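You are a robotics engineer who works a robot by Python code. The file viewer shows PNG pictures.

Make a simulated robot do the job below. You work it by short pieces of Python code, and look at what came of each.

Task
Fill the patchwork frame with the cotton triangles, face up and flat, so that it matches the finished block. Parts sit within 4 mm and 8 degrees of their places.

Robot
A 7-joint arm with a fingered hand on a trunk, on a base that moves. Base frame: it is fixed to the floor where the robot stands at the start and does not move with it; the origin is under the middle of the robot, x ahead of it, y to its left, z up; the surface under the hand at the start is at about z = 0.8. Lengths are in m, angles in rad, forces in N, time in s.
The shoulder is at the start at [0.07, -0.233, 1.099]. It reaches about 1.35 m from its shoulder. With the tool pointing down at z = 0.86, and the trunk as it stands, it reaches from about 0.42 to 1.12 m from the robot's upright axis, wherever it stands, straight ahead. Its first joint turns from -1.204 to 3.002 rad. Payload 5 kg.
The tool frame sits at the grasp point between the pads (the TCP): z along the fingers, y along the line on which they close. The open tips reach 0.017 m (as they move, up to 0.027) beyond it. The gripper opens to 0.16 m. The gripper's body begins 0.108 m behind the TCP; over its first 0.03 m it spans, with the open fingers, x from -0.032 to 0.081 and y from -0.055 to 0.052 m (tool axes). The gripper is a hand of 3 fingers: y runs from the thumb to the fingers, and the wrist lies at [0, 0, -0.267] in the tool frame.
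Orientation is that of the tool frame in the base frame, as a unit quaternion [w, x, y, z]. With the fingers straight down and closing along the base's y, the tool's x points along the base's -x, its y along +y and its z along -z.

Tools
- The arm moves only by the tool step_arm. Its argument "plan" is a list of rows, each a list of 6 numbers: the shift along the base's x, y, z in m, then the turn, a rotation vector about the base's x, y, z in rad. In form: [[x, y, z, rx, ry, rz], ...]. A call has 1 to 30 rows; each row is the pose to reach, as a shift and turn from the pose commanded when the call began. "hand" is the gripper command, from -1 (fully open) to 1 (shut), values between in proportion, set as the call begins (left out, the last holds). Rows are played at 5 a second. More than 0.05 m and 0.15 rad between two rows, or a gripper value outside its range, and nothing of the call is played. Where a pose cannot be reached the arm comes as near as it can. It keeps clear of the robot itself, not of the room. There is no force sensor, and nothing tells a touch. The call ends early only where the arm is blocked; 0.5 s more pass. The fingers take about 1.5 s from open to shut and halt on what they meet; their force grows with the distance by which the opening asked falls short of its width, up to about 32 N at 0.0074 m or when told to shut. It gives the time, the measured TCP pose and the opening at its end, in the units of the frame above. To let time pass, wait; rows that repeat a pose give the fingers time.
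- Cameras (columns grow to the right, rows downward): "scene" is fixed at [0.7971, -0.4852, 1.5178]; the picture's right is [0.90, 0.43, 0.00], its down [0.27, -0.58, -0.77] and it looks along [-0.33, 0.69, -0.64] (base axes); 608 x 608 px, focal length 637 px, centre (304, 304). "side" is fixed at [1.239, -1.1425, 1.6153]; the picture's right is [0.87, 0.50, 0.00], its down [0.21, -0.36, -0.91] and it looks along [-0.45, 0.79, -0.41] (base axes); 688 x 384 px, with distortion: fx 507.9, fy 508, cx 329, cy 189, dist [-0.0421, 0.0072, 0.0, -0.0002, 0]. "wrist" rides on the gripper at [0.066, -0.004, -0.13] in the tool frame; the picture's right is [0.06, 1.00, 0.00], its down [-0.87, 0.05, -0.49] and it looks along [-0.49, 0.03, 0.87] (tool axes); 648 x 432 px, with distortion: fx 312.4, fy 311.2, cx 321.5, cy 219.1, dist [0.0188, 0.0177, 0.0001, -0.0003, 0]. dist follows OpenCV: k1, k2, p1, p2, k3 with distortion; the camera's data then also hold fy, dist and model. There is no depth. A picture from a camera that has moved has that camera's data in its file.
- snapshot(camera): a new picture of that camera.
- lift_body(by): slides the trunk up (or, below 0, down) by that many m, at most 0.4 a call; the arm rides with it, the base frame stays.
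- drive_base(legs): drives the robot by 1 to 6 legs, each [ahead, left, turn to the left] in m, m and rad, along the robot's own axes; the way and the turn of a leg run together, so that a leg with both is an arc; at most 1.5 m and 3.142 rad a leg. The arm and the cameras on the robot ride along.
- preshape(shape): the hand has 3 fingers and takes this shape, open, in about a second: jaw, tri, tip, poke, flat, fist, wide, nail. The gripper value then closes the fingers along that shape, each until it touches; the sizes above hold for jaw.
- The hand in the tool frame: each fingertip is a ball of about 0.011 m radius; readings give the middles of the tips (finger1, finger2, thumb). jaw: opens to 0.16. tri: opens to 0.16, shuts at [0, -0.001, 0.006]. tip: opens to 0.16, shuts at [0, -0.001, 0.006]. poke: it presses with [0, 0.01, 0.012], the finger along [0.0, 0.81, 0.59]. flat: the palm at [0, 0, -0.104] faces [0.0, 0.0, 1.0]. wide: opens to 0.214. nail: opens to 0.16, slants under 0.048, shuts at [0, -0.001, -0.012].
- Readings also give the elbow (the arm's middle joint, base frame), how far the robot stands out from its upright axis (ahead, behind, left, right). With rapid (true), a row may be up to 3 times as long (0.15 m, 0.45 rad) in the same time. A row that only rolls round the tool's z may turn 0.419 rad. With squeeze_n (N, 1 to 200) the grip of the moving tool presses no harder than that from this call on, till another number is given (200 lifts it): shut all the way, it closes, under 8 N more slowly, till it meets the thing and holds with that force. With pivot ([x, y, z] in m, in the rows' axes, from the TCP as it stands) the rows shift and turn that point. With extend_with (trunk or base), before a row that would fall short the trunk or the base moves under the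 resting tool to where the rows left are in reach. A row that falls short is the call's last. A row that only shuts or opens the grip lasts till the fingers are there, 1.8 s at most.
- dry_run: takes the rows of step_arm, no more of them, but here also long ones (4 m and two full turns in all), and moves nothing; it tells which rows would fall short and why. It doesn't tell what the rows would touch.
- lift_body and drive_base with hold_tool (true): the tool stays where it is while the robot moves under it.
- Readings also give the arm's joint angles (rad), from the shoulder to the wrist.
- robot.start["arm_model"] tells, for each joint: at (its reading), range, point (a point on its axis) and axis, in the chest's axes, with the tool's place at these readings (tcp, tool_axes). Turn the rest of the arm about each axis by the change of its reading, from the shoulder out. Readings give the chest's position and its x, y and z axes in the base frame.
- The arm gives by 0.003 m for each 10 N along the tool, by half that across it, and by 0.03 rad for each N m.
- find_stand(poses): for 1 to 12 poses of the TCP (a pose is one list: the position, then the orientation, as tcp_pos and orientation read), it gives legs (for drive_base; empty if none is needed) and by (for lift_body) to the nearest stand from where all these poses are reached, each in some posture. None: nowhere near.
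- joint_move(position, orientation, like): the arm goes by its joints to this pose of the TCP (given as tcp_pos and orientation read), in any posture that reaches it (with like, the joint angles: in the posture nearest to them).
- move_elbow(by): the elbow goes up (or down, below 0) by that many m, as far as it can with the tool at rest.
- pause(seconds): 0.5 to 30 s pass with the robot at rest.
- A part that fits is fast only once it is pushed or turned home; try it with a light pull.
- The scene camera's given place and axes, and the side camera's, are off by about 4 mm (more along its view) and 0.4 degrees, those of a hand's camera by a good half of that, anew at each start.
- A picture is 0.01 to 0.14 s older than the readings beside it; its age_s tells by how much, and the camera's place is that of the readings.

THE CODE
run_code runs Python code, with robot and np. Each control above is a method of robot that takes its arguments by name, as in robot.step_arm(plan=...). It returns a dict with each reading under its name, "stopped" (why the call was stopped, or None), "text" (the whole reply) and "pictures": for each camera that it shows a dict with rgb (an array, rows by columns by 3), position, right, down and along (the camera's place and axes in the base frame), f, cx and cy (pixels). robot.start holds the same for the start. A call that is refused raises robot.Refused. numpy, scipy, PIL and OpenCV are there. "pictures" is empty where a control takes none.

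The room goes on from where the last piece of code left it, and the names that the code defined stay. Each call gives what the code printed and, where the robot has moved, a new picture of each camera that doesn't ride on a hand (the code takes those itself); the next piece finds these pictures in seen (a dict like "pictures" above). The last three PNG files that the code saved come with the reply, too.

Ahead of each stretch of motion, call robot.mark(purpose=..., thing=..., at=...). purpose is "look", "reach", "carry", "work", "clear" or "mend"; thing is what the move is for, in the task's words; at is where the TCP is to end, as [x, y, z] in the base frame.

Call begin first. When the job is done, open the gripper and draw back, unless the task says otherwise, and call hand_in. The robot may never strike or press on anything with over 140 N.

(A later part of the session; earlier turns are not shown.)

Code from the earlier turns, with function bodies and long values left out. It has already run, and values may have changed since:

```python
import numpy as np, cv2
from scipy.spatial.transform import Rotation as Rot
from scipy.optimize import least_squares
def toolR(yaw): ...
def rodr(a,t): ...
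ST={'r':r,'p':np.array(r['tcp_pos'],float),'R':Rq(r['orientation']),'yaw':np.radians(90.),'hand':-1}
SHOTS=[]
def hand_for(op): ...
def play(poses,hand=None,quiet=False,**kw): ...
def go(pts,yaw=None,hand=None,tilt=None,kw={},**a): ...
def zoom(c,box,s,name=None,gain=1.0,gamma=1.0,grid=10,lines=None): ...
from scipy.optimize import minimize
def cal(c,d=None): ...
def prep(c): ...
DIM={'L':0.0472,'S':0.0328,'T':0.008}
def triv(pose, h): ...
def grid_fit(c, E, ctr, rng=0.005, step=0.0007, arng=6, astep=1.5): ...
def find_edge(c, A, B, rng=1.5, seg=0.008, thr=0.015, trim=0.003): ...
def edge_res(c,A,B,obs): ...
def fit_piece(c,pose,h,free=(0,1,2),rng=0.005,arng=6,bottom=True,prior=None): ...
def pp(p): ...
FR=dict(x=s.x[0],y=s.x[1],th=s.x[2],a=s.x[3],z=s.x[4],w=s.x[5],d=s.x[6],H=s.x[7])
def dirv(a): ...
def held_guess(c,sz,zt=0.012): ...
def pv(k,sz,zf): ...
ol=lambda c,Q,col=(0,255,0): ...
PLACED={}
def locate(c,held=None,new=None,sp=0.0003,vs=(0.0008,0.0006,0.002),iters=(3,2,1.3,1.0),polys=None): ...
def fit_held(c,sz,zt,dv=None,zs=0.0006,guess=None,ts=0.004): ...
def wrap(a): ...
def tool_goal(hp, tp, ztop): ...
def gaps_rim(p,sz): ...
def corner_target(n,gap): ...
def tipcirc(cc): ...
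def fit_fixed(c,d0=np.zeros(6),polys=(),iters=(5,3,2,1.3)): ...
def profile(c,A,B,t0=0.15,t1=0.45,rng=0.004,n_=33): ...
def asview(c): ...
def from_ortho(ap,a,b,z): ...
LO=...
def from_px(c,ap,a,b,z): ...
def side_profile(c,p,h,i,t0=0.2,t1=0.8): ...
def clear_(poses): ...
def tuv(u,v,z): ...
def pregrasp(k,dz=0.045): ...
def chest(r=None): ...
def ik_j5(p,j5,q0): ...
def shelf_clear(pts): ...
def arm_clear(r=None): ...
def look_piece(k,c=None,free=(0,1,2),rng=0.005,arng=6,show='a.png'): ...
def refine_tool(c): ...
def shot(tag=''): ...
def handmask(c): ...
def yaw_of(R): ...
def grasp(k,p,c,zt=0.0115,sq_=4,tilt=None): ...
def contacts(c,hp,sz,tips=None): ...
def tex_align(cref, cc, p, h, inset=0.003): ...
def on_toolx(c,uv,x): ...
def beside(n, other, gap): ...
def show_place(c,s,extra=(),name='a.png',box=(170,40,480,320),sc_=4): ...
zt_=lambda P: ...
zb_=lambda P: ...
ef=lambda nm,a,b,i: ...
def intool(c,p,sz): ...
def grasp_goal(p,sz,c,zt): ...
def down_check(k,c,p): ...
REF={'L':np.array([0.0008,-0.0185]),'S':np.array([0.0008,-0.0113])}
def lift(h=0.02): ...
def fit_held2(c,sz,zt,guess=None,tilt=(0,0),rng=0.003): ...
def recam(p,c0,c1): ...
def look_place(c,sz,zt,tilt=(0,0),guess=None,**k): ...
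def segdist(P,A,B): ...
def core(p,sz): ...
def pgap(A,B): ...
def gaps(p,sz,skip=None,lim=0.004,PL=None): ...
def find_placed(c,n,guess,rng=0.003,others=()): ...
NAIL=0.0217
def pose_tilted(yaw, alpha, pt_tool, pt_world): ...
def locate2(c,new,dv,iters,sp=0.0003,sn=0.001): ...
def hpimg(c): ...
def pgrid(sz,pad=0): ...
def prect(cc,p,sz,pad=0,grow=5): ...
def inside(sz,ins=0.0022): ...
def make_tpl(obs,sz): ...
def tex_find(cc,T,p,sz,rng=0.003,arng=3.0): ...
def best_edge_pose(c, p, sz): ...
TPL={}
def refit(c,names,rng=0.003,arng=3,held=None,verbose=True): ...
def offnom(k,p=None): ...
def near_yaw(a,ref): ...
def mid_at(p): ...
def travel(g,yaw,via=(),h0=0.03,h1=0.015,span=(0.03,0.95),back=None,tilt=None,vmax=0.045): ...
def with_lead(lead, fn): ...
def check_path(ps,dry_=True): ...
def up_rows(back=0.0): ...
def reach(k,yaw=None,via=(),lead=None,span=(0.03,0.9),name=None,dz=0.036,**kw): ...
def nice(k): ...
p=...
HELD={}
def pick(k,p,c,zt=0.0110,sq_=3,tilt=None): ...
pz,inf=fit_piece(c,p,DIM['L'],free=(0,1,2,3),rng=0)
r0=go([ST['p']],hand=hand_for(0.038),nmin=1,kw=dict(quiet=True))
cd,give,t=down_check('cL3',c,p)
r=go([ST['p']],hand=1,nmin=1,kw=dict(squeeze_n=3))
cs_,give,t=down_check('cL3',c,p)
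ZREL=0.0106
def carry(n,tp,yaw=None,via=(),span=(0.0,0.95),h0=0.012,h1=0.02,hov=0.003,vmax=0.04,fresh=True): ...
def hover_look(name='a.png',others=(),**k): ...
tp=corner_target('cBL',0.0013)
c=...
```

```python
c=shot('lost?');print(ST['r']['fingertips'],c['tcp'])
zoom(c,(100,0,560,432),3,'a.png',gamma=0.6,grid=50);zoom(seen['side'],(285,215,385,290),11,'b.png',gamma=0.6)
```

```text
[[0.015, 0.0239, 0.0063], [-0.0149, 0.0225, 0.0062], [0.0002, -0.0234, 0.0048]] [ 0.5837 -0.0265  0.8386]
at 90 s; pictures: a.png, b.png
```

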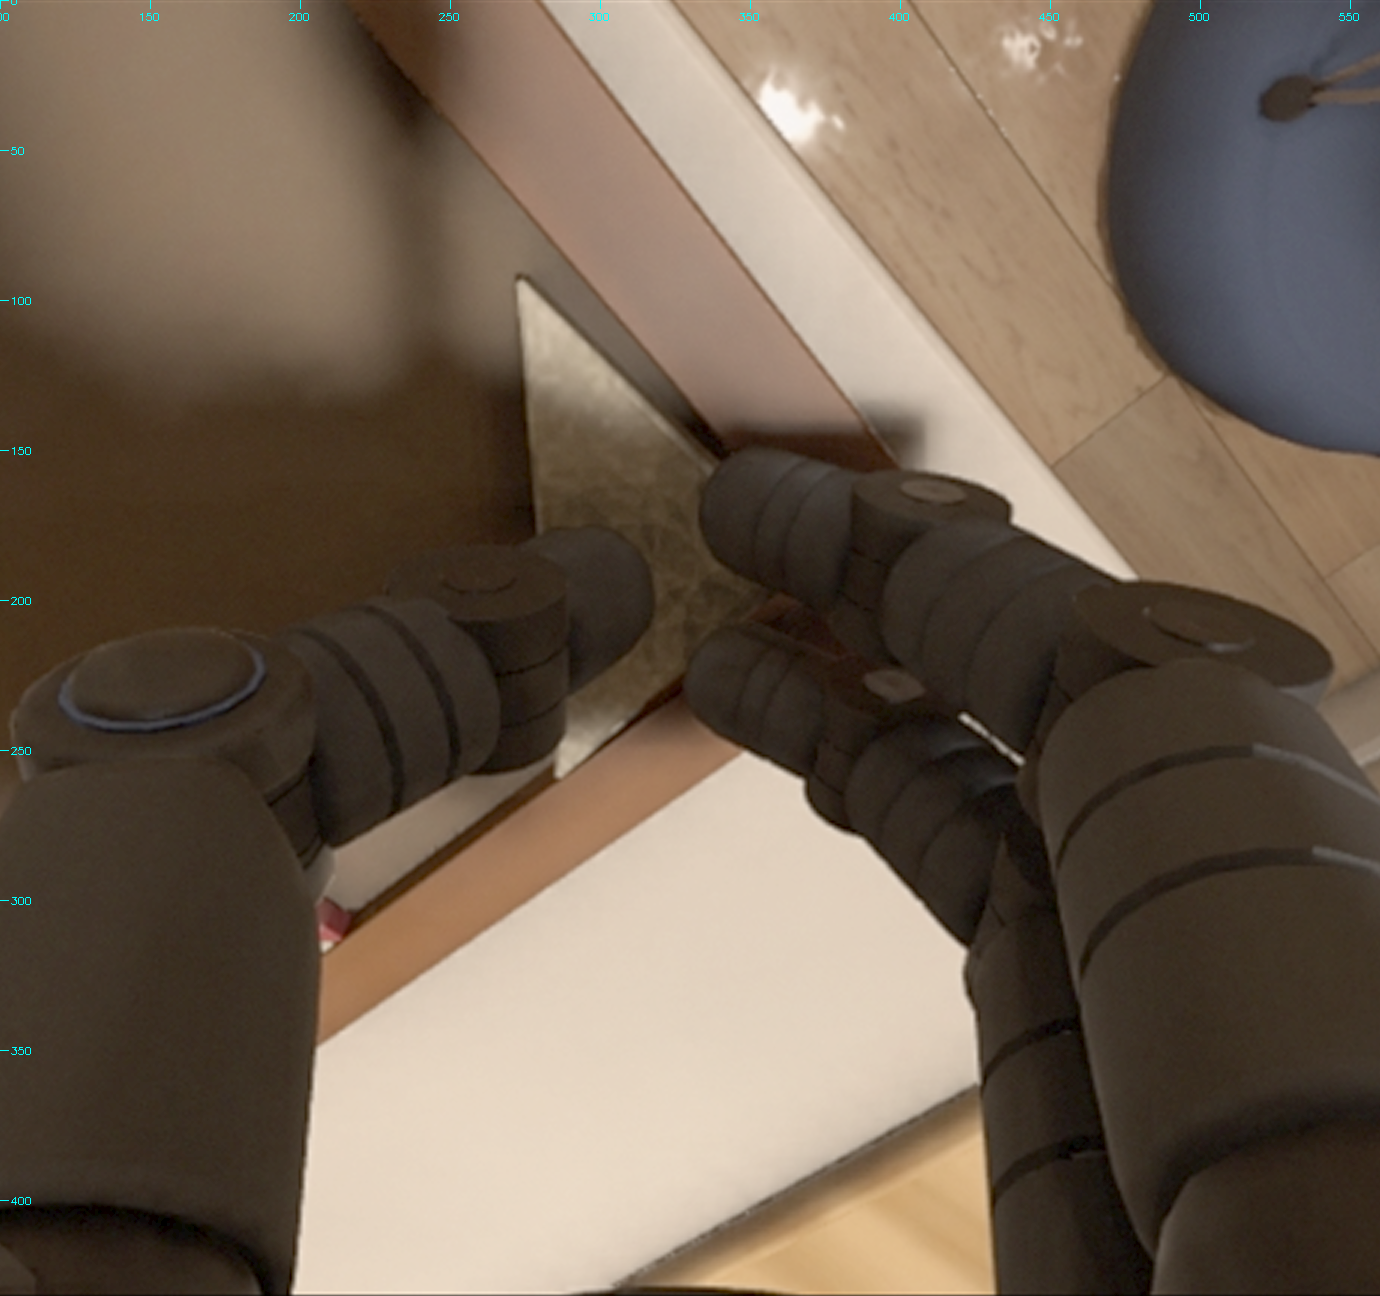

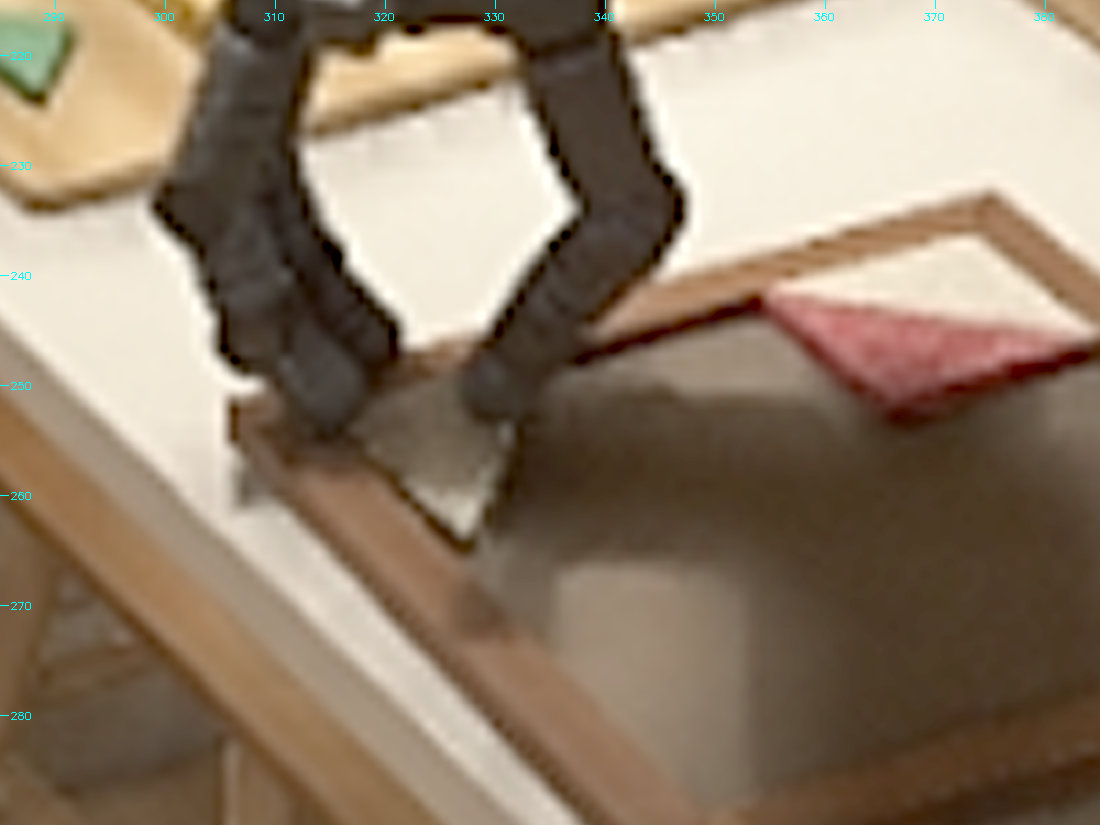

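```python
def tpl_from(c,sz,zt,rev=False):
    pa,inf=fit_held2(c,sz,zt);return make_tpl([(cal(prep(c)),pa)],sz),pa,inf
TPL['cBL'],pa,inf=tpl_from(HELD['lift'],'L',0.0122);print(inf)
c=shot('lost2');c['tips']=np.array([[0.015,0.012,0.0065],[-0.015,0.012,0.0065],[0,-0.012,0.005]])
q=corner_target('cBL',0.002);q[2]+=np.radians(3);PLACED['cBL']=q
s=refit(c,['cBL'],rng=0.004,arng=4);cc=s['cs'][0]
def tex6(cc,T,p,sz):
    M=inside(sz).astype(np.float32)
    def mk(x):
        q=p.copy();q+=np.array([x[0]*1e-3,x[1]*1e-3,x[2]*.02,x[3]*2e-3,x[4]*.04,x[5]*.04]);return q
    def f(x):
        I,m=prect(cc,mk(x),sz);I=I*M;return -(I*T).sum()/np.sqrt((I*I).sum()*((T*m)**2).sum()+1e-12)
    s=minimize(f,np.zeros(6),method='Powell',options=dict(xtol=0.02,ftol=1e-4));q=mk(s.x);return q,-s.fun,np.round((triv(q,DIM[sz])[0][:,2]-FR['z'])*1e3,1)
print(tex6(cc,TPL['cBL'],PLACED['cBL'],'L')[1:])
show_place(c,s,sc_=4.5,box=(200,50,440,310))
```

```text
{'n': [6, 9, 6], 'mean': [0.47, 0.2, -0.05]}
view [ 0.2 -0.2 -0.9 -0.5 -2.2 -0.6] rms 0.16
  cBL ncc 0.60 off nominal mm [2.9 3.3] 3.9 deg {'rimLf': 1.07, 'rimB': 2.94}
(np.float32(0.5983703), array([0.2, 0. , 0.1]))
at 90 s; pictures: a.png
```

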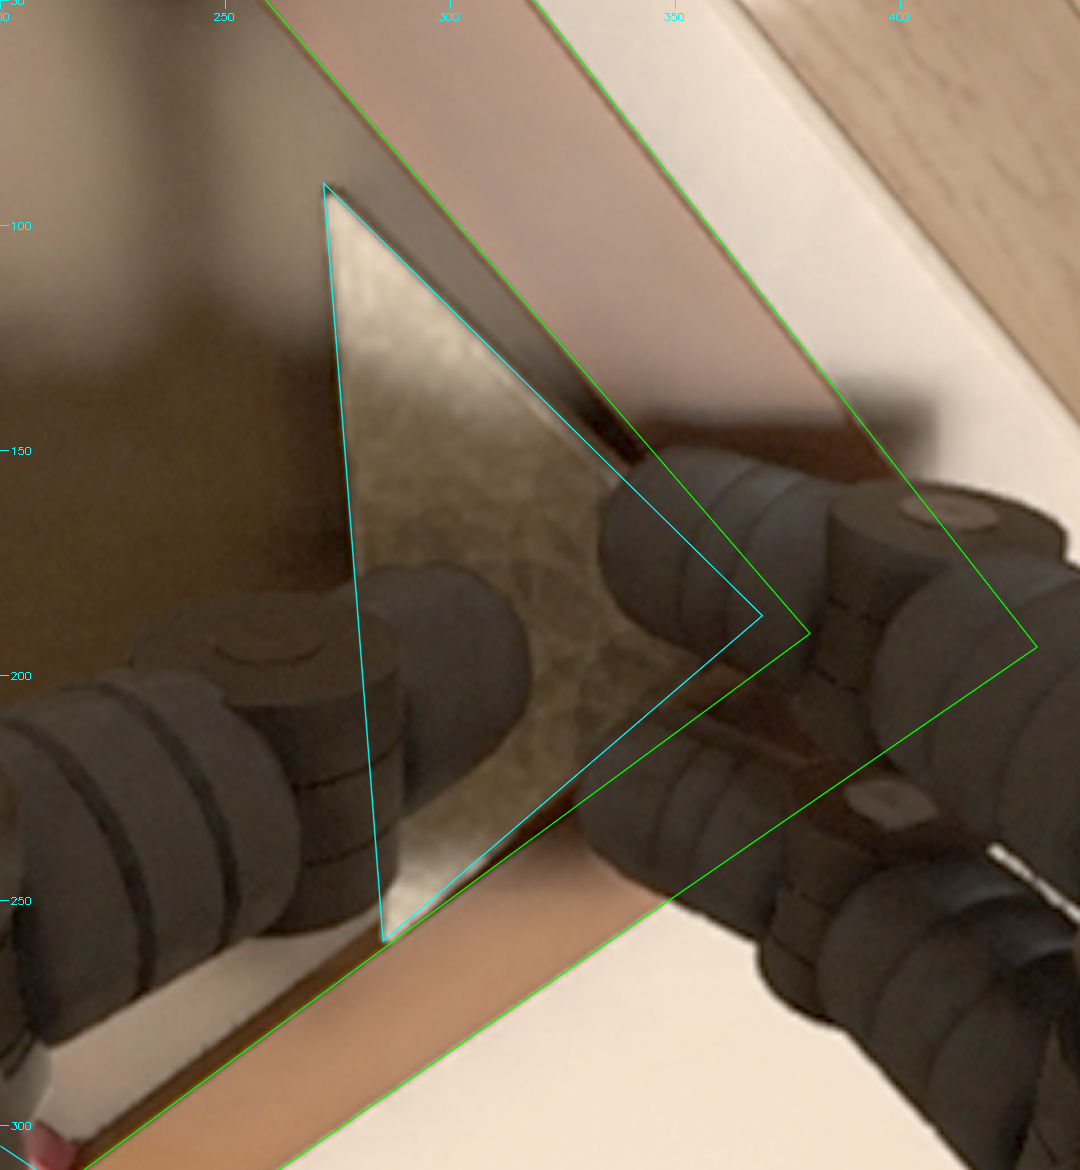

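```python
robot.mark(purpose='mend',thing='large cream triangle',at=[0.583,-0.026,0.83])
def true_off(c,s):
    cc=s['cs'][0];c0=cal(c);return c['tcp']+(np.array(cc['position'])-c0['position'])-c['cmd']
off=true_off(c,s);print(off*1e3)
pr=PLACED['cBL'];home=corner_target('cBL',0.0);d=dirv(home[2]);yw=ST['yaw']
tb=np.array([0.0008,-0.0357,0.005])     # thumb ball middle at an opening of 48 mm
al=np.radians(-7)
m0=np.r_[pr[:2],FR['z']];m1=np.r_[home[:2],FR['z']];lat=(m0-m1)-d*((m0-m1)@d)
H=0.0085;reach_=np.sqrt(0.0117**2-H**2)
ps=[pose_tilted(yw,al*0.3,tb,m0-d*0.014+[0,0,0.0195]-off),pose_tilted(yw,al*0.6,tb,m0-d*0.014+[0,0,0.019]-off),pose_tilted(yw,al*0.9,tb,m0-d*0.014+[0,0,0.018]-off),
    pose_tilted(yw,al,tb,m0-d*0.0135+[0,0,0.012]-off),pose_tilted(yw,al,tb,m0-d*0.012+[0,0,H]-off),pose_tilted(yw,al,tb,m1+lat*0.5-d*(reach_+0.003)+[0,0,H]-off),pose_tilted(yw,al,tb,m1+lat*0.3-d*(reach_+0.0002)+[0,0,H]-off)]
print([round(((q[0]+q[1]@[0,0.034,NAIL]+off)[2]-FR['z'])*1e3,1) for q in ps])
r=play(ps,hand=hand_for(0.048));print(r['fingertips']);c=shot('push cBL')
PLACED['cBL']=corner_target('cBL',0.001);s=refit(c,['cBL'],rng=0.004,arng=4);show_place(c,s,sc_=4.5,box=(200,50,440,310))
t=c['Rt'].T@(PLACED['cBL'][[0,1,3]]-(c['cmd']+true_off(c,s)));print('long side in tool',t*1e3,true_off(c,s)*1e3)
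```

```text
[-0.4636 -1.9549  1.282 ]
[np.float64(5.4), np.float64(7.4), np.float64(9.0), np.float64(3.9), np.float64(0.4), np.float64(0.4), np.float64(0.4)]
t 91.8 tcp [0.5746, -0.0245, 0.8297] err mm [-0.3  0.4  0.4] mrad [-1.  3.  2.] open 0.0487 q [ 1.69  1.49 -2.1   2.22 -1.21 -0.12  0.15] elb [0.86 0.02 1.34] 
[[0.0155, 0.0339, 0.0053], [-0.0149, 0.0346, 0.0059], [0.0003, -0.0369, 0.005]]
view [-0.1 -0.3 -0.9  0.9  0.5 -1.1] rms 0.14
  cBL ncc 0.73 off nominal mm [-0.8 -0.9] -0.0 deg {'rimLf': 0.35, 'rimB': 0.25}
long side in tool [  4.3192 -28.5738  12.9746] [-0.844   1.1051 -0.0987]
at 92 s; pictures: scene, side, a.png
```

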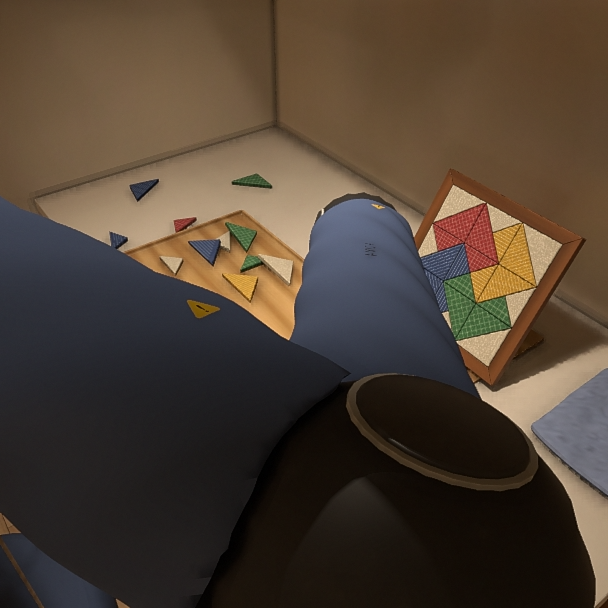

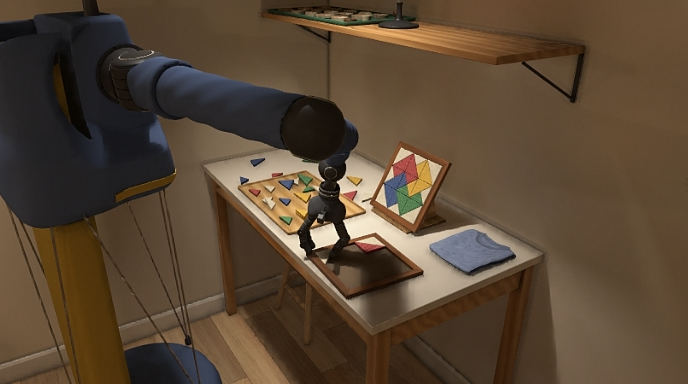

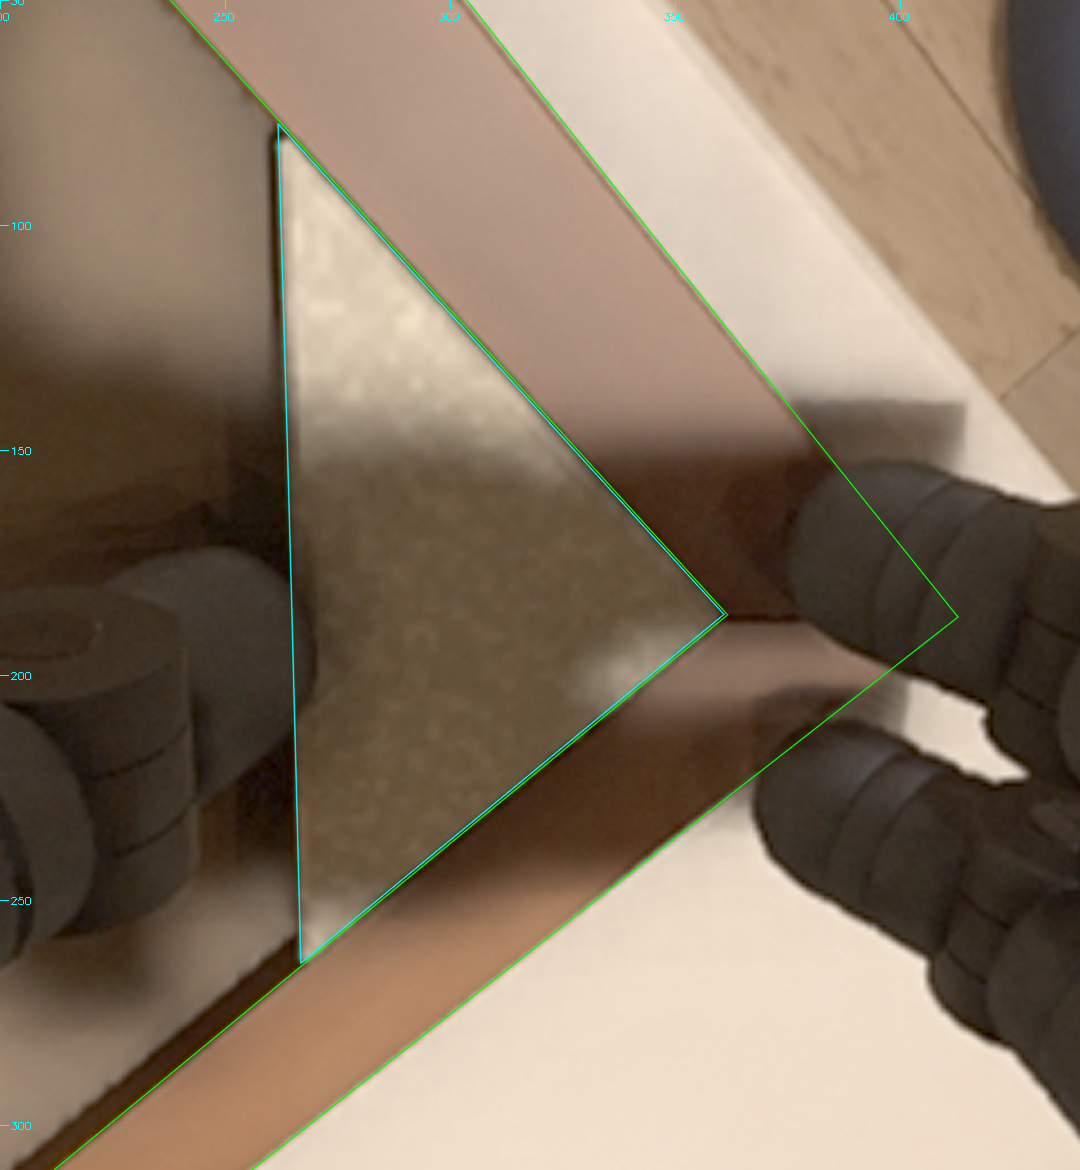

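```python
ST['p']=ST['p']+np.array([-0.0003,0.0008,0])
PI=np.pi
REF={'L':np.array([0.0008,0.0239]),'S':np.array([0.0008,0.0167])}   # middle of the long side in the tool frame
PRE={'L':0.054,'S':0.040};OPX={'L':0.0446,'S':0.0302}
def tool_at(p,sz,z):
    R=toolR(p[2]+PI);g=np.r_[p[:2],z]-R@np.r_[REF[sz],0];return g
def pregrasp(k,dz=0.036): return tool_at(LO[k],k[1],LO[k][3]+dz)
def make_rows(pts,yaw,tilt=None,vmax=0.045,wmax=0.143,nmin=2,rot_span=(0,1),ease=True):
    from math import comb
    C=np.array([ST['p']]+[np.array(p,float) for p in pts]);n=len(C)-1
    t=np.linspace(0,1,400);B=sum(comb(n,i)*(t**i*(1-t)**(n-i))[:,None]*C[i] for i in range(n+1))
    y0=ST['yaw'];t0=Rot.from_matrix(ST['R']@toolR(y0).T).as_rotvec();t1=np.zeros(3) if tilt is None else np.array(tilt,float)
    L=np.r_[0,np.cumsum(np.linalg.norm(np.diff(B,axis=0),axis=1))];s=L/L[-1] if L[-1]>1e-6 else t
    f=np.clip((s-rot_span[0])/(rot_span[1]-rot_span[0]),0,1);ang=np.hypot(yaw-y0,np.linalg.norm(t1-t0)*1.5)
    cost=np.r_[0,np.cumsum(np.maximum(np.diff(L)/vmax,np.diff(f)*ang/wmax)+1e-9)];N=max(nmin,int(np.ceil(cost[-1])))
    while True:
        wgt=np.ones(N)
        if ease and cost[-1]>4 and N>=8: wgt[:2]=0.35,0.7;wgt[-4:]=0.8,0.55,0.3,0.1
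        elif ease and N>=3: wgt[0]=0.7;wgt[-1]=0.35
        if cost[-1]/wgt.sum()<=1.02: break
        N+=1
    poses=[]
    for c_ in np.cumsum(wgt)/wgt.sum()*cost[-1]:
        p=np.array([np.interp(c_,cost,B[:,k]) for k in range(3)]);ff=np.interp(c_,cost,f)
        poses.append((p,Rot.from_rotvec(t0+(t1-t0)*ff).as_matrix()@toolR(y0+(yaw-y0)*ff),y0+(yaw-y0)*ff))
    return poses
def reach(k,yaw=None,via=(),lead=None,span=(0.02,0.95),dz=0.036,g=None,op=None,**kw):
    g=pregrasp(k,dz) if g is None else g;yaw=near_yaw(LO[k][2]+PI,mid_at(g)) if yaw is None else yaw
    ps=with_lead(lead or up_rows(),lambda:travel(g,yaw,via,span=span,**kw));print('yaw %.0f -> %.0f'%(np.degrees(ST['yaw']),np.degrees(yaw)))
    if not check_path(ps): return False
    robot.mark(purpose='reach',thing=nice(k),at=[float(g[0]),float(g[1]),float(LO[k][3]+0.0115)])
    play(ps,hand=hand_for(op or PRE[k[1]]));print('shelf',arm_clear());return True
def fit_held2(c,sz,zt,guess=None,tilt=(0,0),rng=0.003):
    cc=cal(prep(c));t=np.r_[REF[sz],zt] if guess is None else np.r_[guess[:2],zt];m=c['tcp']+c['Rt']@t
    p=np.array([m[0],m[1],yaw_of(c['Rt'])+PI+(0 if guess is None else guess[2]),m[2],tilt[0],tilt[1]]);h=DIM[sz];W=[1,1,0.6]
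    Vx,nz=triv(p,h);ctr=Vx.mean(0);E=[(Vx[i],Vx[(i+1)%3],W[i]) for i in range(3)]+[(Vx[2]-nz*0.0083,Vx[0]-nz*0.0083,0.4)]
    _,dx,a=grid_fit(cc,E,ctr,rng,0.0005,3,1);m=rodr([0,0,1.],a)@(p[[0,1,3]]-ctr)+ctr+dx;p[:2]=m[:2];p[2]+=a
    for rg in (1.5,1.0,1.0):
        Vx,_=triv(p,h);obs=[find_edge(cc,Vx[i],Vx[(i+1)%3],rg,seg=0.006) for i in range(3)]
        def f(x):
            q=p.copy();q[:3]=x;Vx,_=triv(q,h);return np.r_[np.concatenate([W[i]*edge_res(cc,Vx[i],Vx[(i+1)%3],obs[i]) for i in range(3)]),0.1*(x-p[:3])/[.002,.002,.05]]
        p[:3]=least_squares(f,p[:3],loss='soft_l1',f_scale=0.4,x_scale=[1e-3,1e-3,0.02]).x
    Vx,_=triv(p,h);return p,dict(n=[len(o) for o in obs],mean=[round(float(np.mean(edge_res(cc,Vx[i],Vx[(i+1)%3],obs[i]))),2) if obs[i] else None for i in range(3)])
d=-dirv(ST['yaw'])
if reach('bL2',via=[tuv(0.1,0.33,0.87)],lead=[(ST['p']+d*0.002+[0,0,0.003],ST['R'],ST['yaw']),(ST['p']+d*0.003+[0,0,0.013],ST['R'],ST['yaw'])],h0=0.02):
    p,c=look_piece('bL2',rng=0.007);print(np.round((c['tcp']-c['cmd'])*1e3,1))
```

```text
yaw 193 -> 366
rows 28 block/wall clear [0.208, 0.015] z [0.832 0.842 0.848 0.862 0.849 0.844] zmax 0.862
t 98.3 tcp [-0.0771, 0.5002, 0.8431] err mm [ 0.8 -1.4 -1.1] mrad [ 0.  0. -5.] open 0.0541 q [ 1.68 -0.2  -2.07  1.32 -1.09  0.22 -2.01] elb [0.08 0.36 1.39] 
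shelf 0.093
bL2 [-0.0542 0.5048 -174.1 deg z 0.8082 tilt 0.0 0.0] -> [-0.0546 0.5108 -174.5 deg z 0.8082 tilt 0.0 0.0] [8, 10, 7] 0.42 [0.19, 0.33, 0.34]
[ 0.8 -2.7 -0.4]
at 98 s; pictures: scene, side, a.png
```

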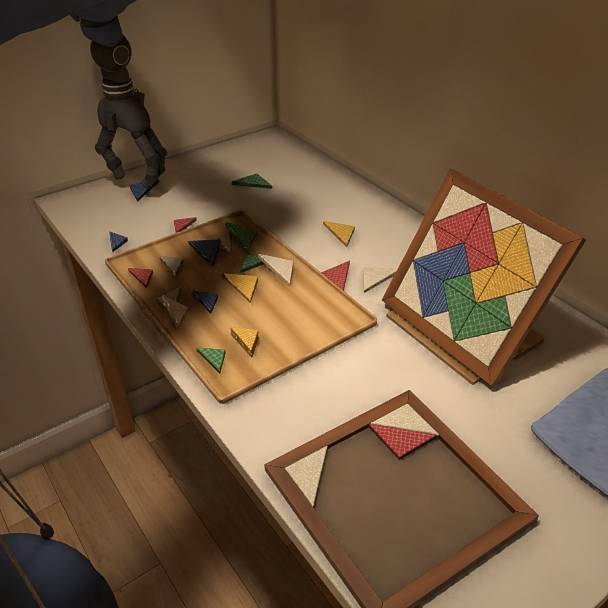

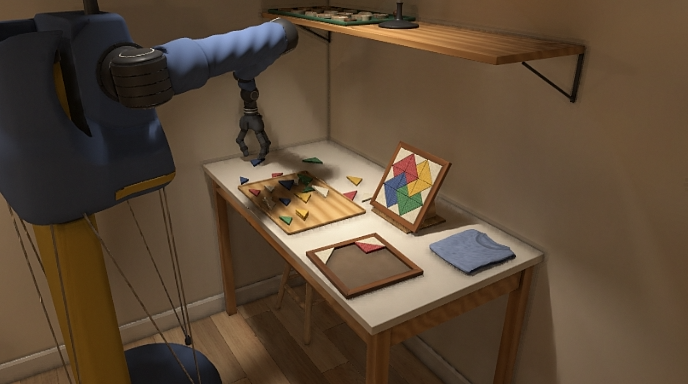

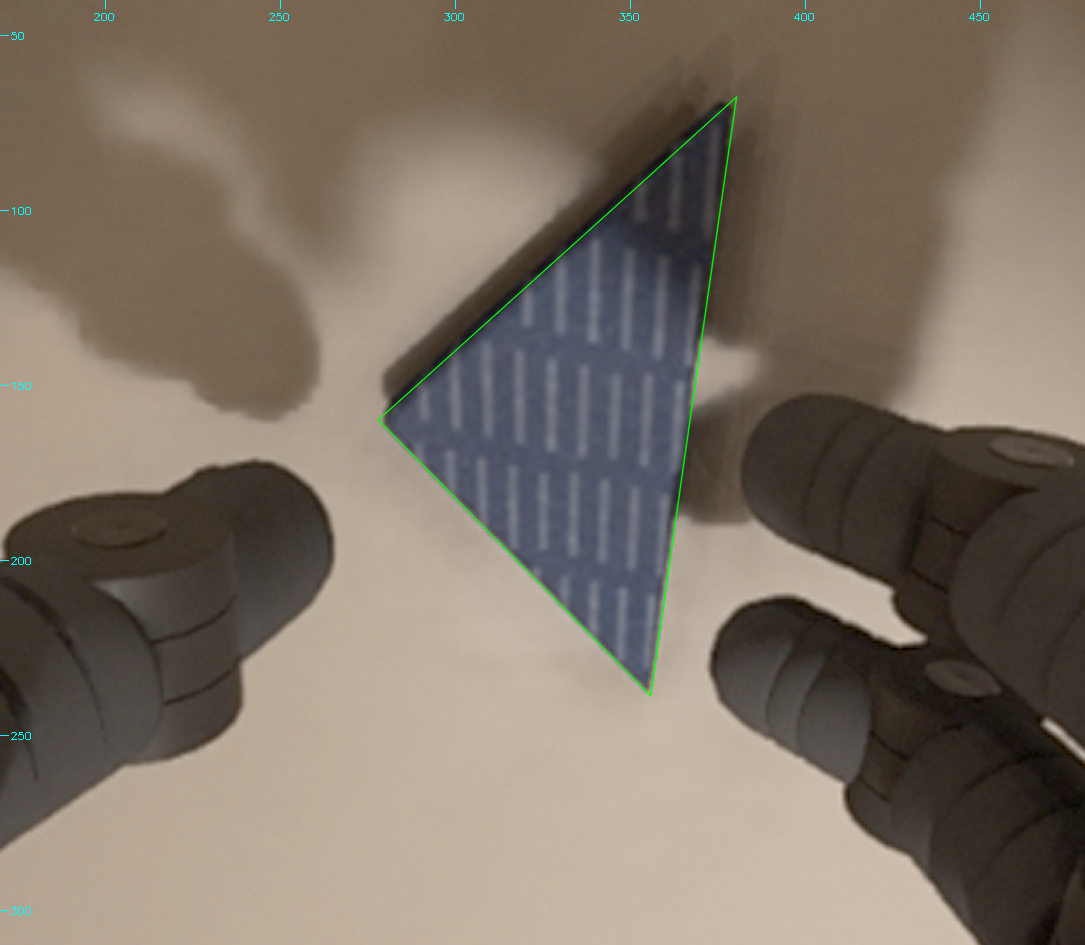

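```python
def rel_pose(c,cd,p,sz):
    x,cost=tex_align(c,cd,p,DIM[sz]);pos=cd['tcp']+x[:3]       # tool position in the hover picture's coordinates
    return pos,x
def pick(k,p,c,zt=0.0109,sq_=3,tilt=None,show=True):
    sz=k[1];Rp=rodr([0,0,1.],p[2])@rodr([0,1.,0],-p[4])@rodr([1.,0,0],p[5]);Rg=Rp@toolR(PI);tv=Rot.from_matrix(Rg@toolR(p[2]+PI).T).as_rotvec()
    T=p[[0,1,3]]-Rg@np.r_[REF[sz],zt];fz=lambda cc:0.6*cc['tcp']+0.4*cc['tcp_r']
    yw=ST['yaw']+wrap(p[2]+PI-ST['yaw'])-0.7*wrap(yaw_of(c['Rt'])-yaw_of(c['cmdR']))
    bias=[c['tcp']-fz(c)]            # error of the hover picture's coordinates
    g=T-bias[0]-0.5*(fz(c)-c['cmd'])-Rg[:,2]*0.003
    go([g],yw,tilt=tv,vmax=0.012,kw=dict(quiet=True));c1=shot('near '+k);pos,x=rel_pose(c,c1,p,sz);bias.append(pos-fz(c1))
    bz=np.mean(bias,0)[2];e=T-pos;e[2]+=bz   # heights count in true coordinates
    off1=pos-c1['cmd'];print('near: to go',np.round(e*1e3,1),'z bias %.1f'%(bz*1e3))
    go([ST['p']+e],ST['yaw']+0.7*wrap(p[2]+PI-yaw_of(c1['Rt'])-x[3]),tilt=tv,nmin=2,kw=dict(quiet=True))
    for it in range(2):
        cd=shot('down '+k);pos,x=rel_pose(c,cd,p,sz);bias.append(pos-fz(cd));bz=np.mean(bias,0)[2]
        t=Rg.T@(p[[0,1,3]]-pos)-[0,0,bz];give=(pos-cd['cmd']-off1)[2];ch=[int(x_) for x_ in (np.abs(cd['tips']-c1['tips']).max(1)>0)]
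        print('down: in tool',np.round(t*1e3,1),'give %.2f'%(give*1e3),'tips changed',ch)
        dz=0
        if give>0.0005 and sum(ch): dz=give-0.0003
        elif t[2]>zt+0.0005 and give<0.0005 and not sum(ch): dz=-(t[2]-zt)
        ex=t[0]-REF[sz][0]
        if it==1 or (abs(ex)<0.0013 and dz==0): break
        go([ST['p']+Rg[:,0]*ex+[0,0,dz]],tilt=tv,nmin=1,kw=dict(quiet=True))
    r=go([ST['p']],hand=1,tilt=tv,nmin=1,kw=dict(squeeze_n=sq_,quiet=True));cs_=shot('shut '+k);pos2,x=rel_pose(c,cs_,p,sz);t2=Rg.T@(p[[0,1,3]]-pos2)-[0,0,bz]
    print('shut',r['opening'],np.round(np.array(r['fingertips'])*1e3,1).tolist(),'in tool',np.round(t2*1e3,1),'cmd z over top %.1f'%((ST['p'][2]-p[3])*1e3))
    HELD.clear();HELD.update(k=k,sz=sz,zt=float(t2[2]),down=cd,shut=cs_,pre=c,p=p,op=r['opening'],tilt=(0,0))
    if show: zoom(cs_,(190,60,470,290),3.5,'a.png',gamma=0.55)
    return r
r=pick('bL2',p,c)
```

```text
near: to go [-0.9  0.8 -2.9] z bias 0.1
down: in tool [-0.1 23.9 11.2] give 0.20 tips changed [0, 0, 0]
shut 0.0432 [[14.9, 31.0, 7.4], [-15.2, 31.7, 5.7], [-0.2, -34.1, 4.7]] in tool [-0.2 22.8 11.5] cmd z over top 11.1
at 101 s; pictures: scene, side, a.png
```

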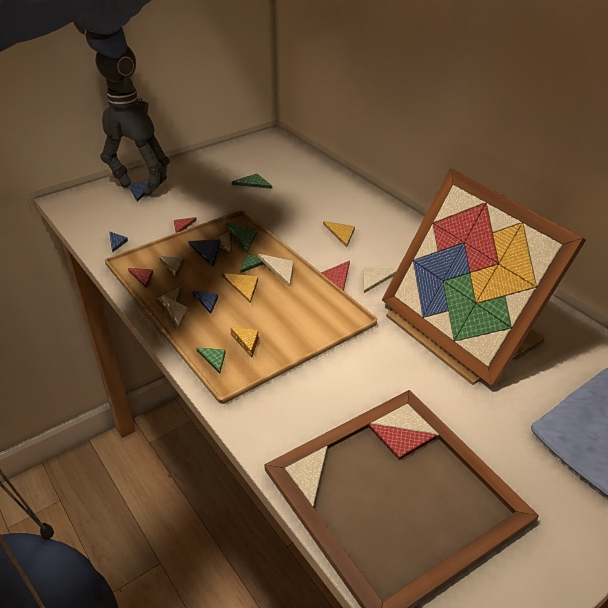

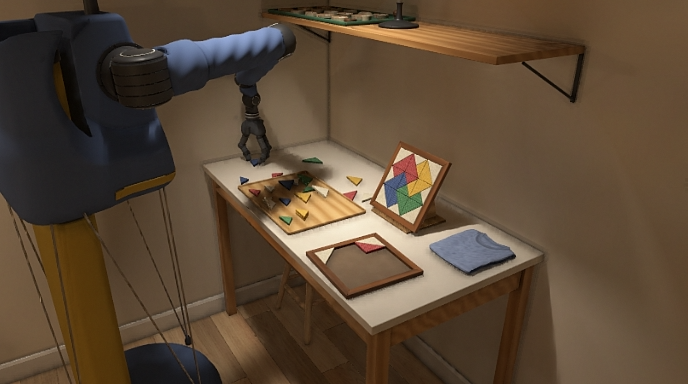

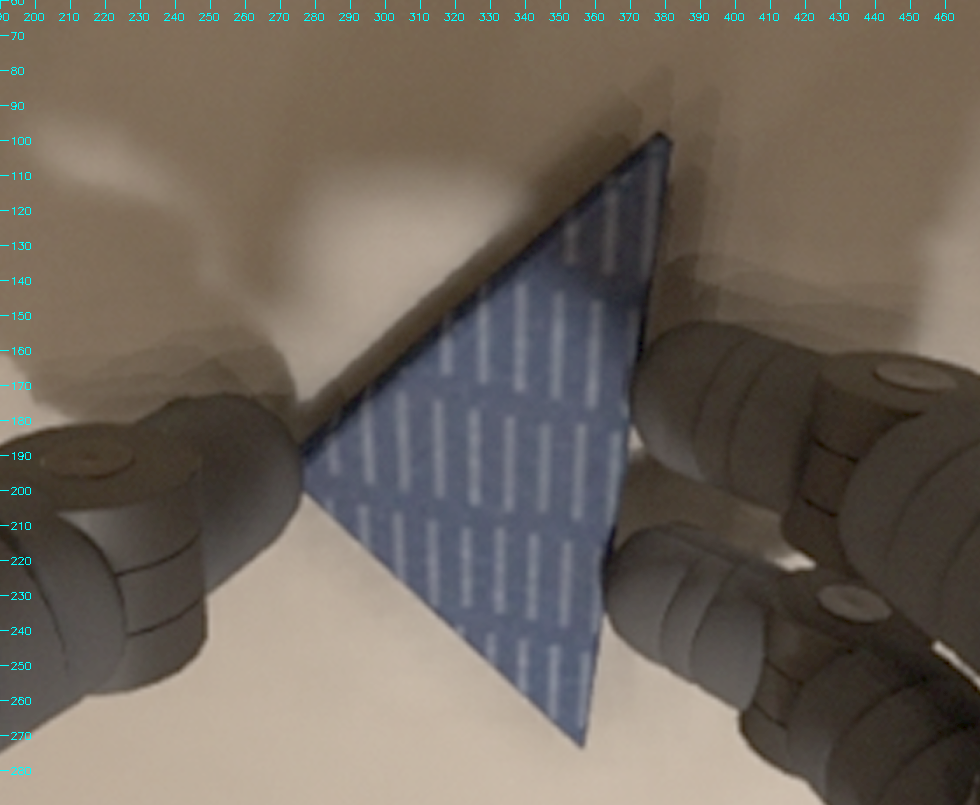

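```python
def in_hand(c,p): return np.r_[c['Rt'].T@(p[[0,1,3]]-c['tcp']),wrap(p[2]-yaw_of(c['Rt'])-PI)]
def creep(c0,c1,sz,zt):
    # movement of the piece in the hand between two pictures, from its pattern
    a=dict(c1)
    for kk in ('position','right','down','along','tcp','Rt'): a[kk]=c0[kk]
    p,_=fit_held2(c0,sz,zt);x,cost=tex_align(c0,a,p,DIM[sz]);return np.round(-c0['Rt'].T@x[:3]*1e3,2),round(float(np.degrees(x[3])),2)
def carry(n,tp,yaw=None,via=(),span=(0.0,0.97),h0=0.012,h1=0.02,hov=0.003,vmax=0.04,fresh=True):
    sz=HELD['sz'];g=tool_at(tp,sz,FR['z']+ZREL+hov+HELD['zt'])
    robot.mark(purpose='carry',thing=nice(HELD['k']),at=[float(g[0]),float(g[1]),float(g[2]-hov)])
    if fresh:
        r=lift(0.022);HELD['lift']=shot('lift')
        if r['opening']<HELD['op']-0.0015: print('grip changed');return False
        print('creep at lift',creep(HELD['shut'],HELD['lift'],sz,HELD['zt']));LO.pop(HELD['k'],None)
    yaw=near_yaw(tp[2]+PI,mid_at(g)) if yaw is None else yaw
    ps=travel(g,yaw,via,h0,h1,span,vmax=vmax);print('yaw %.0f -> %.0f'%(np.degrees(ST['yaw']),np.degrees(yaw)))
    HELD.update(n=n,tp=tp)
    if not check_path(ps): return False
    r=play(ps)
    if r['opening']<HELD['op']-0.002: print('LOST');return False
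    return True
def look_place(c,sz,zt,tilt=(0,0),guess=None,**k):
    h0,inf=fit_held2(c,sz,zt,guess,tilt);s=locate(c,(h0,sz),**k);hp=recam(h0,cal(c),s['cs'][0]);t=in_hand(c,h0)
    print('view',np.round(s['dv'][0]*1e3,1),'rms %.2f'%s['rms'],inf,'in tool',np.round(t[:3]*1e3,1),'%.1f'%np.degrees(t[3]))
    s['h0']=h0;return s,hp
tp=beside('bBL','cBL',0.0013)
if carry('bBL',tp,via=[tuv(0.1,0.33,0.865)]):
    c,s,hp=hover_look();print('creep',creep(HELD['lift'],c,'L',HELD['zt']))
```

```text
t 102.0 tcp [-0.0793, 0.5104, 0.8412] err mm [ 0.4  0.3 -0.1] mrad [ 0.  0. -2.] open 0.0429 q [ 1.67 -0.22 -2.07  1.28 -1.09  0.23 -2.03] elb [0.08 0.35 1.38] 
creep at lift (array([-0.12,  0.39,  0.26]), 0.01)
yaw 366 -> 192
rows 25 block/wall clear [0.193, 0.021] z [0.845 0.848 0.85  0.857 0.843 0.838] zmax 0.857
t 108.2 tcp [0.6252, -0.0165, 0.8384] err mm [-0.3 -0.5  0.5] mrad [4. 2. 3.] open 0.0138 q [ 1.68  1.51 -2.06  2.2  -1.26 -0.22  0.12] elb [0.86 0.01 1.34] 
LOST
at 108 s; pictures: scene, side
```

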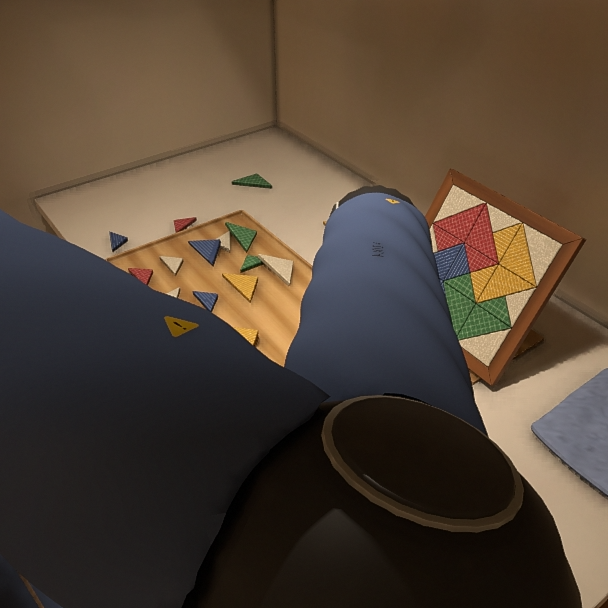

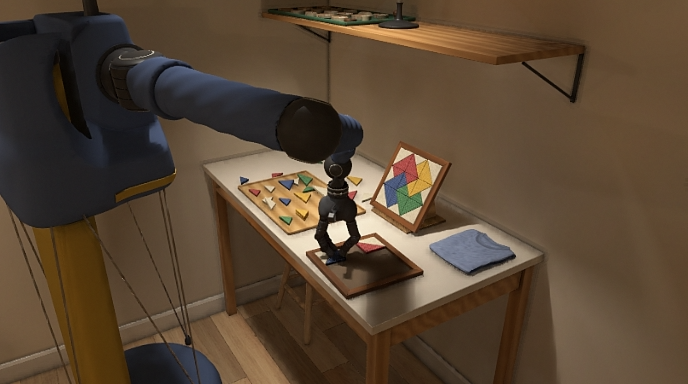

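```python
c=shot('lost blue');print(ST['r']['fingertips'],c['tcp'])
zoom(c,(100,0,600,432),3,'a.png',gamma=0.55,grid=50);zoom(seen['side'],(285,215,385,290),11,'b.png',gamma=0.6)
zoom(HELD['lift'],(190,60,470,290),3.5,'c.png',gamma=0.55)
```

```text
[[0.0152, 0.0188, 0.0055], [-0.0141, 0.0193, 0.0071], [0.0002, -0.0185, 0.0046]] [ 0.6236 -0.0162  0.838 ]
at 109 s; pictures: a.png, b.png, c.png
```

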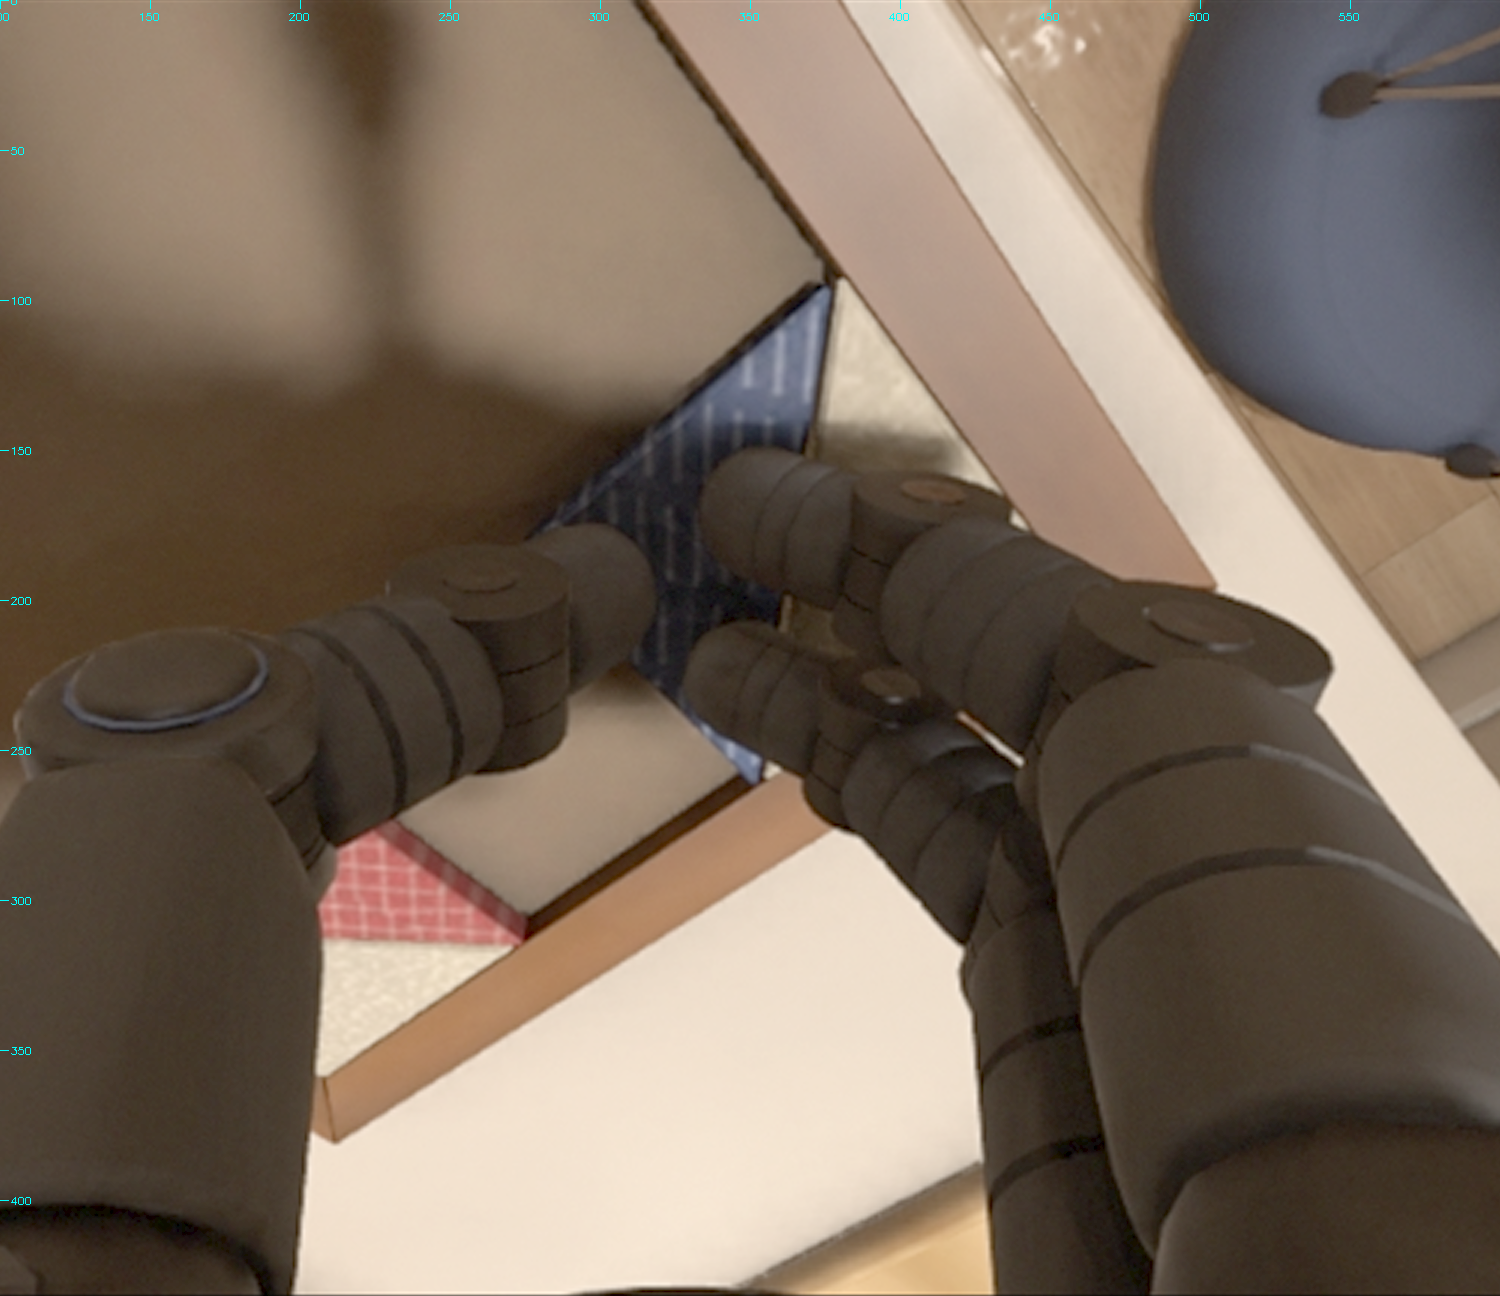

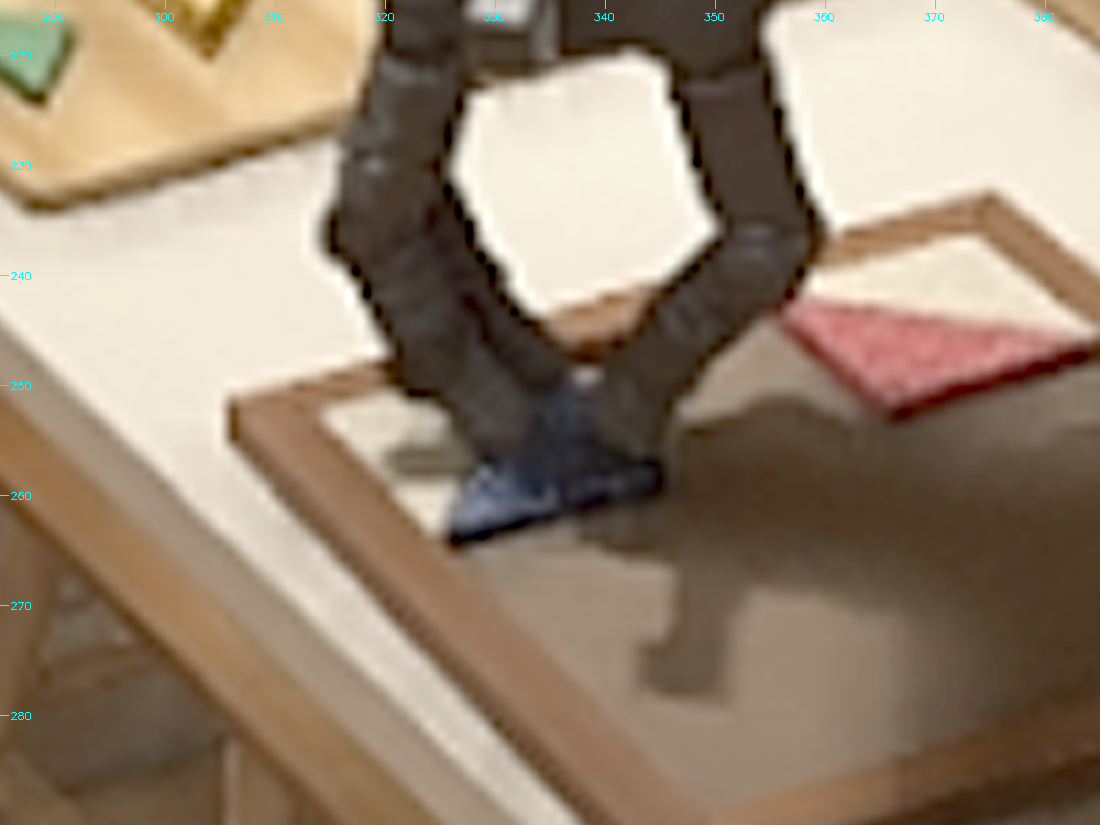

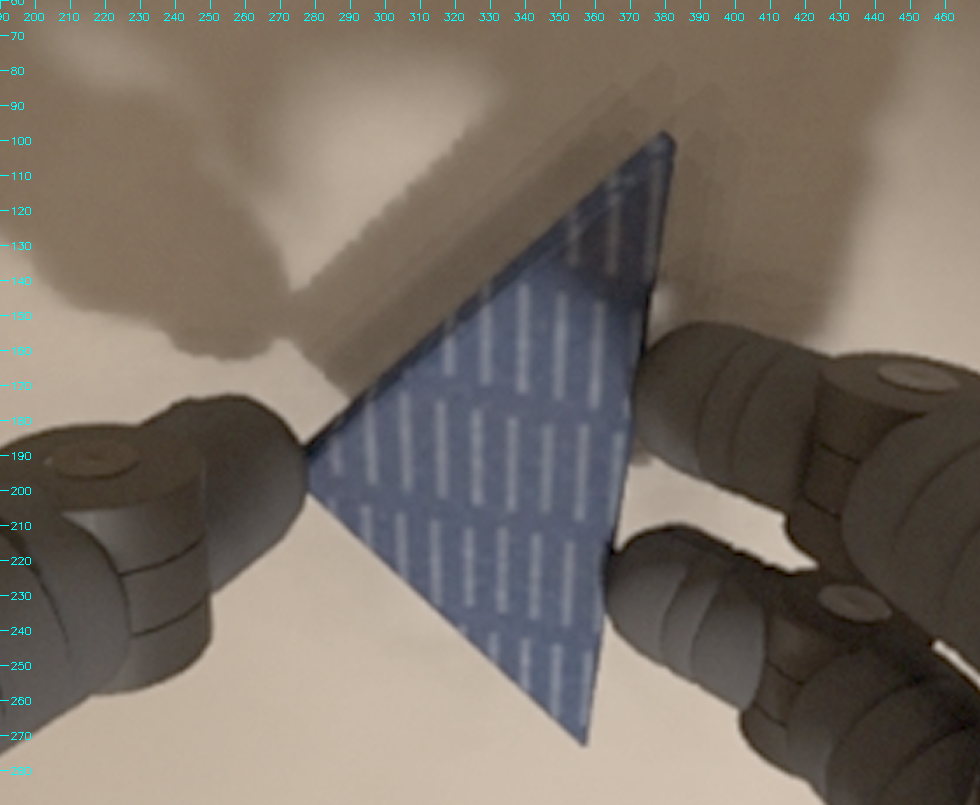

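```python
import inspect
c=shot('now')
zoom(c,(0,0,648,432),2,'a.png',gamma=0.7,grid=50)
sc_=robot.snapshot(camera='scene')['pictures']['scene']
zoom(sc_,(0,0,608,608),2,'b.png',gamma=0.8,grid=50)
sd_=robot.snapshot(camera='side')['pictures']['side']
zoom(sd_,(0,0,688,384),2,'c.png',gamma=0.8,grid=50)
```

```text
at 109 s; pictures: a.png, b.png, c.png
```

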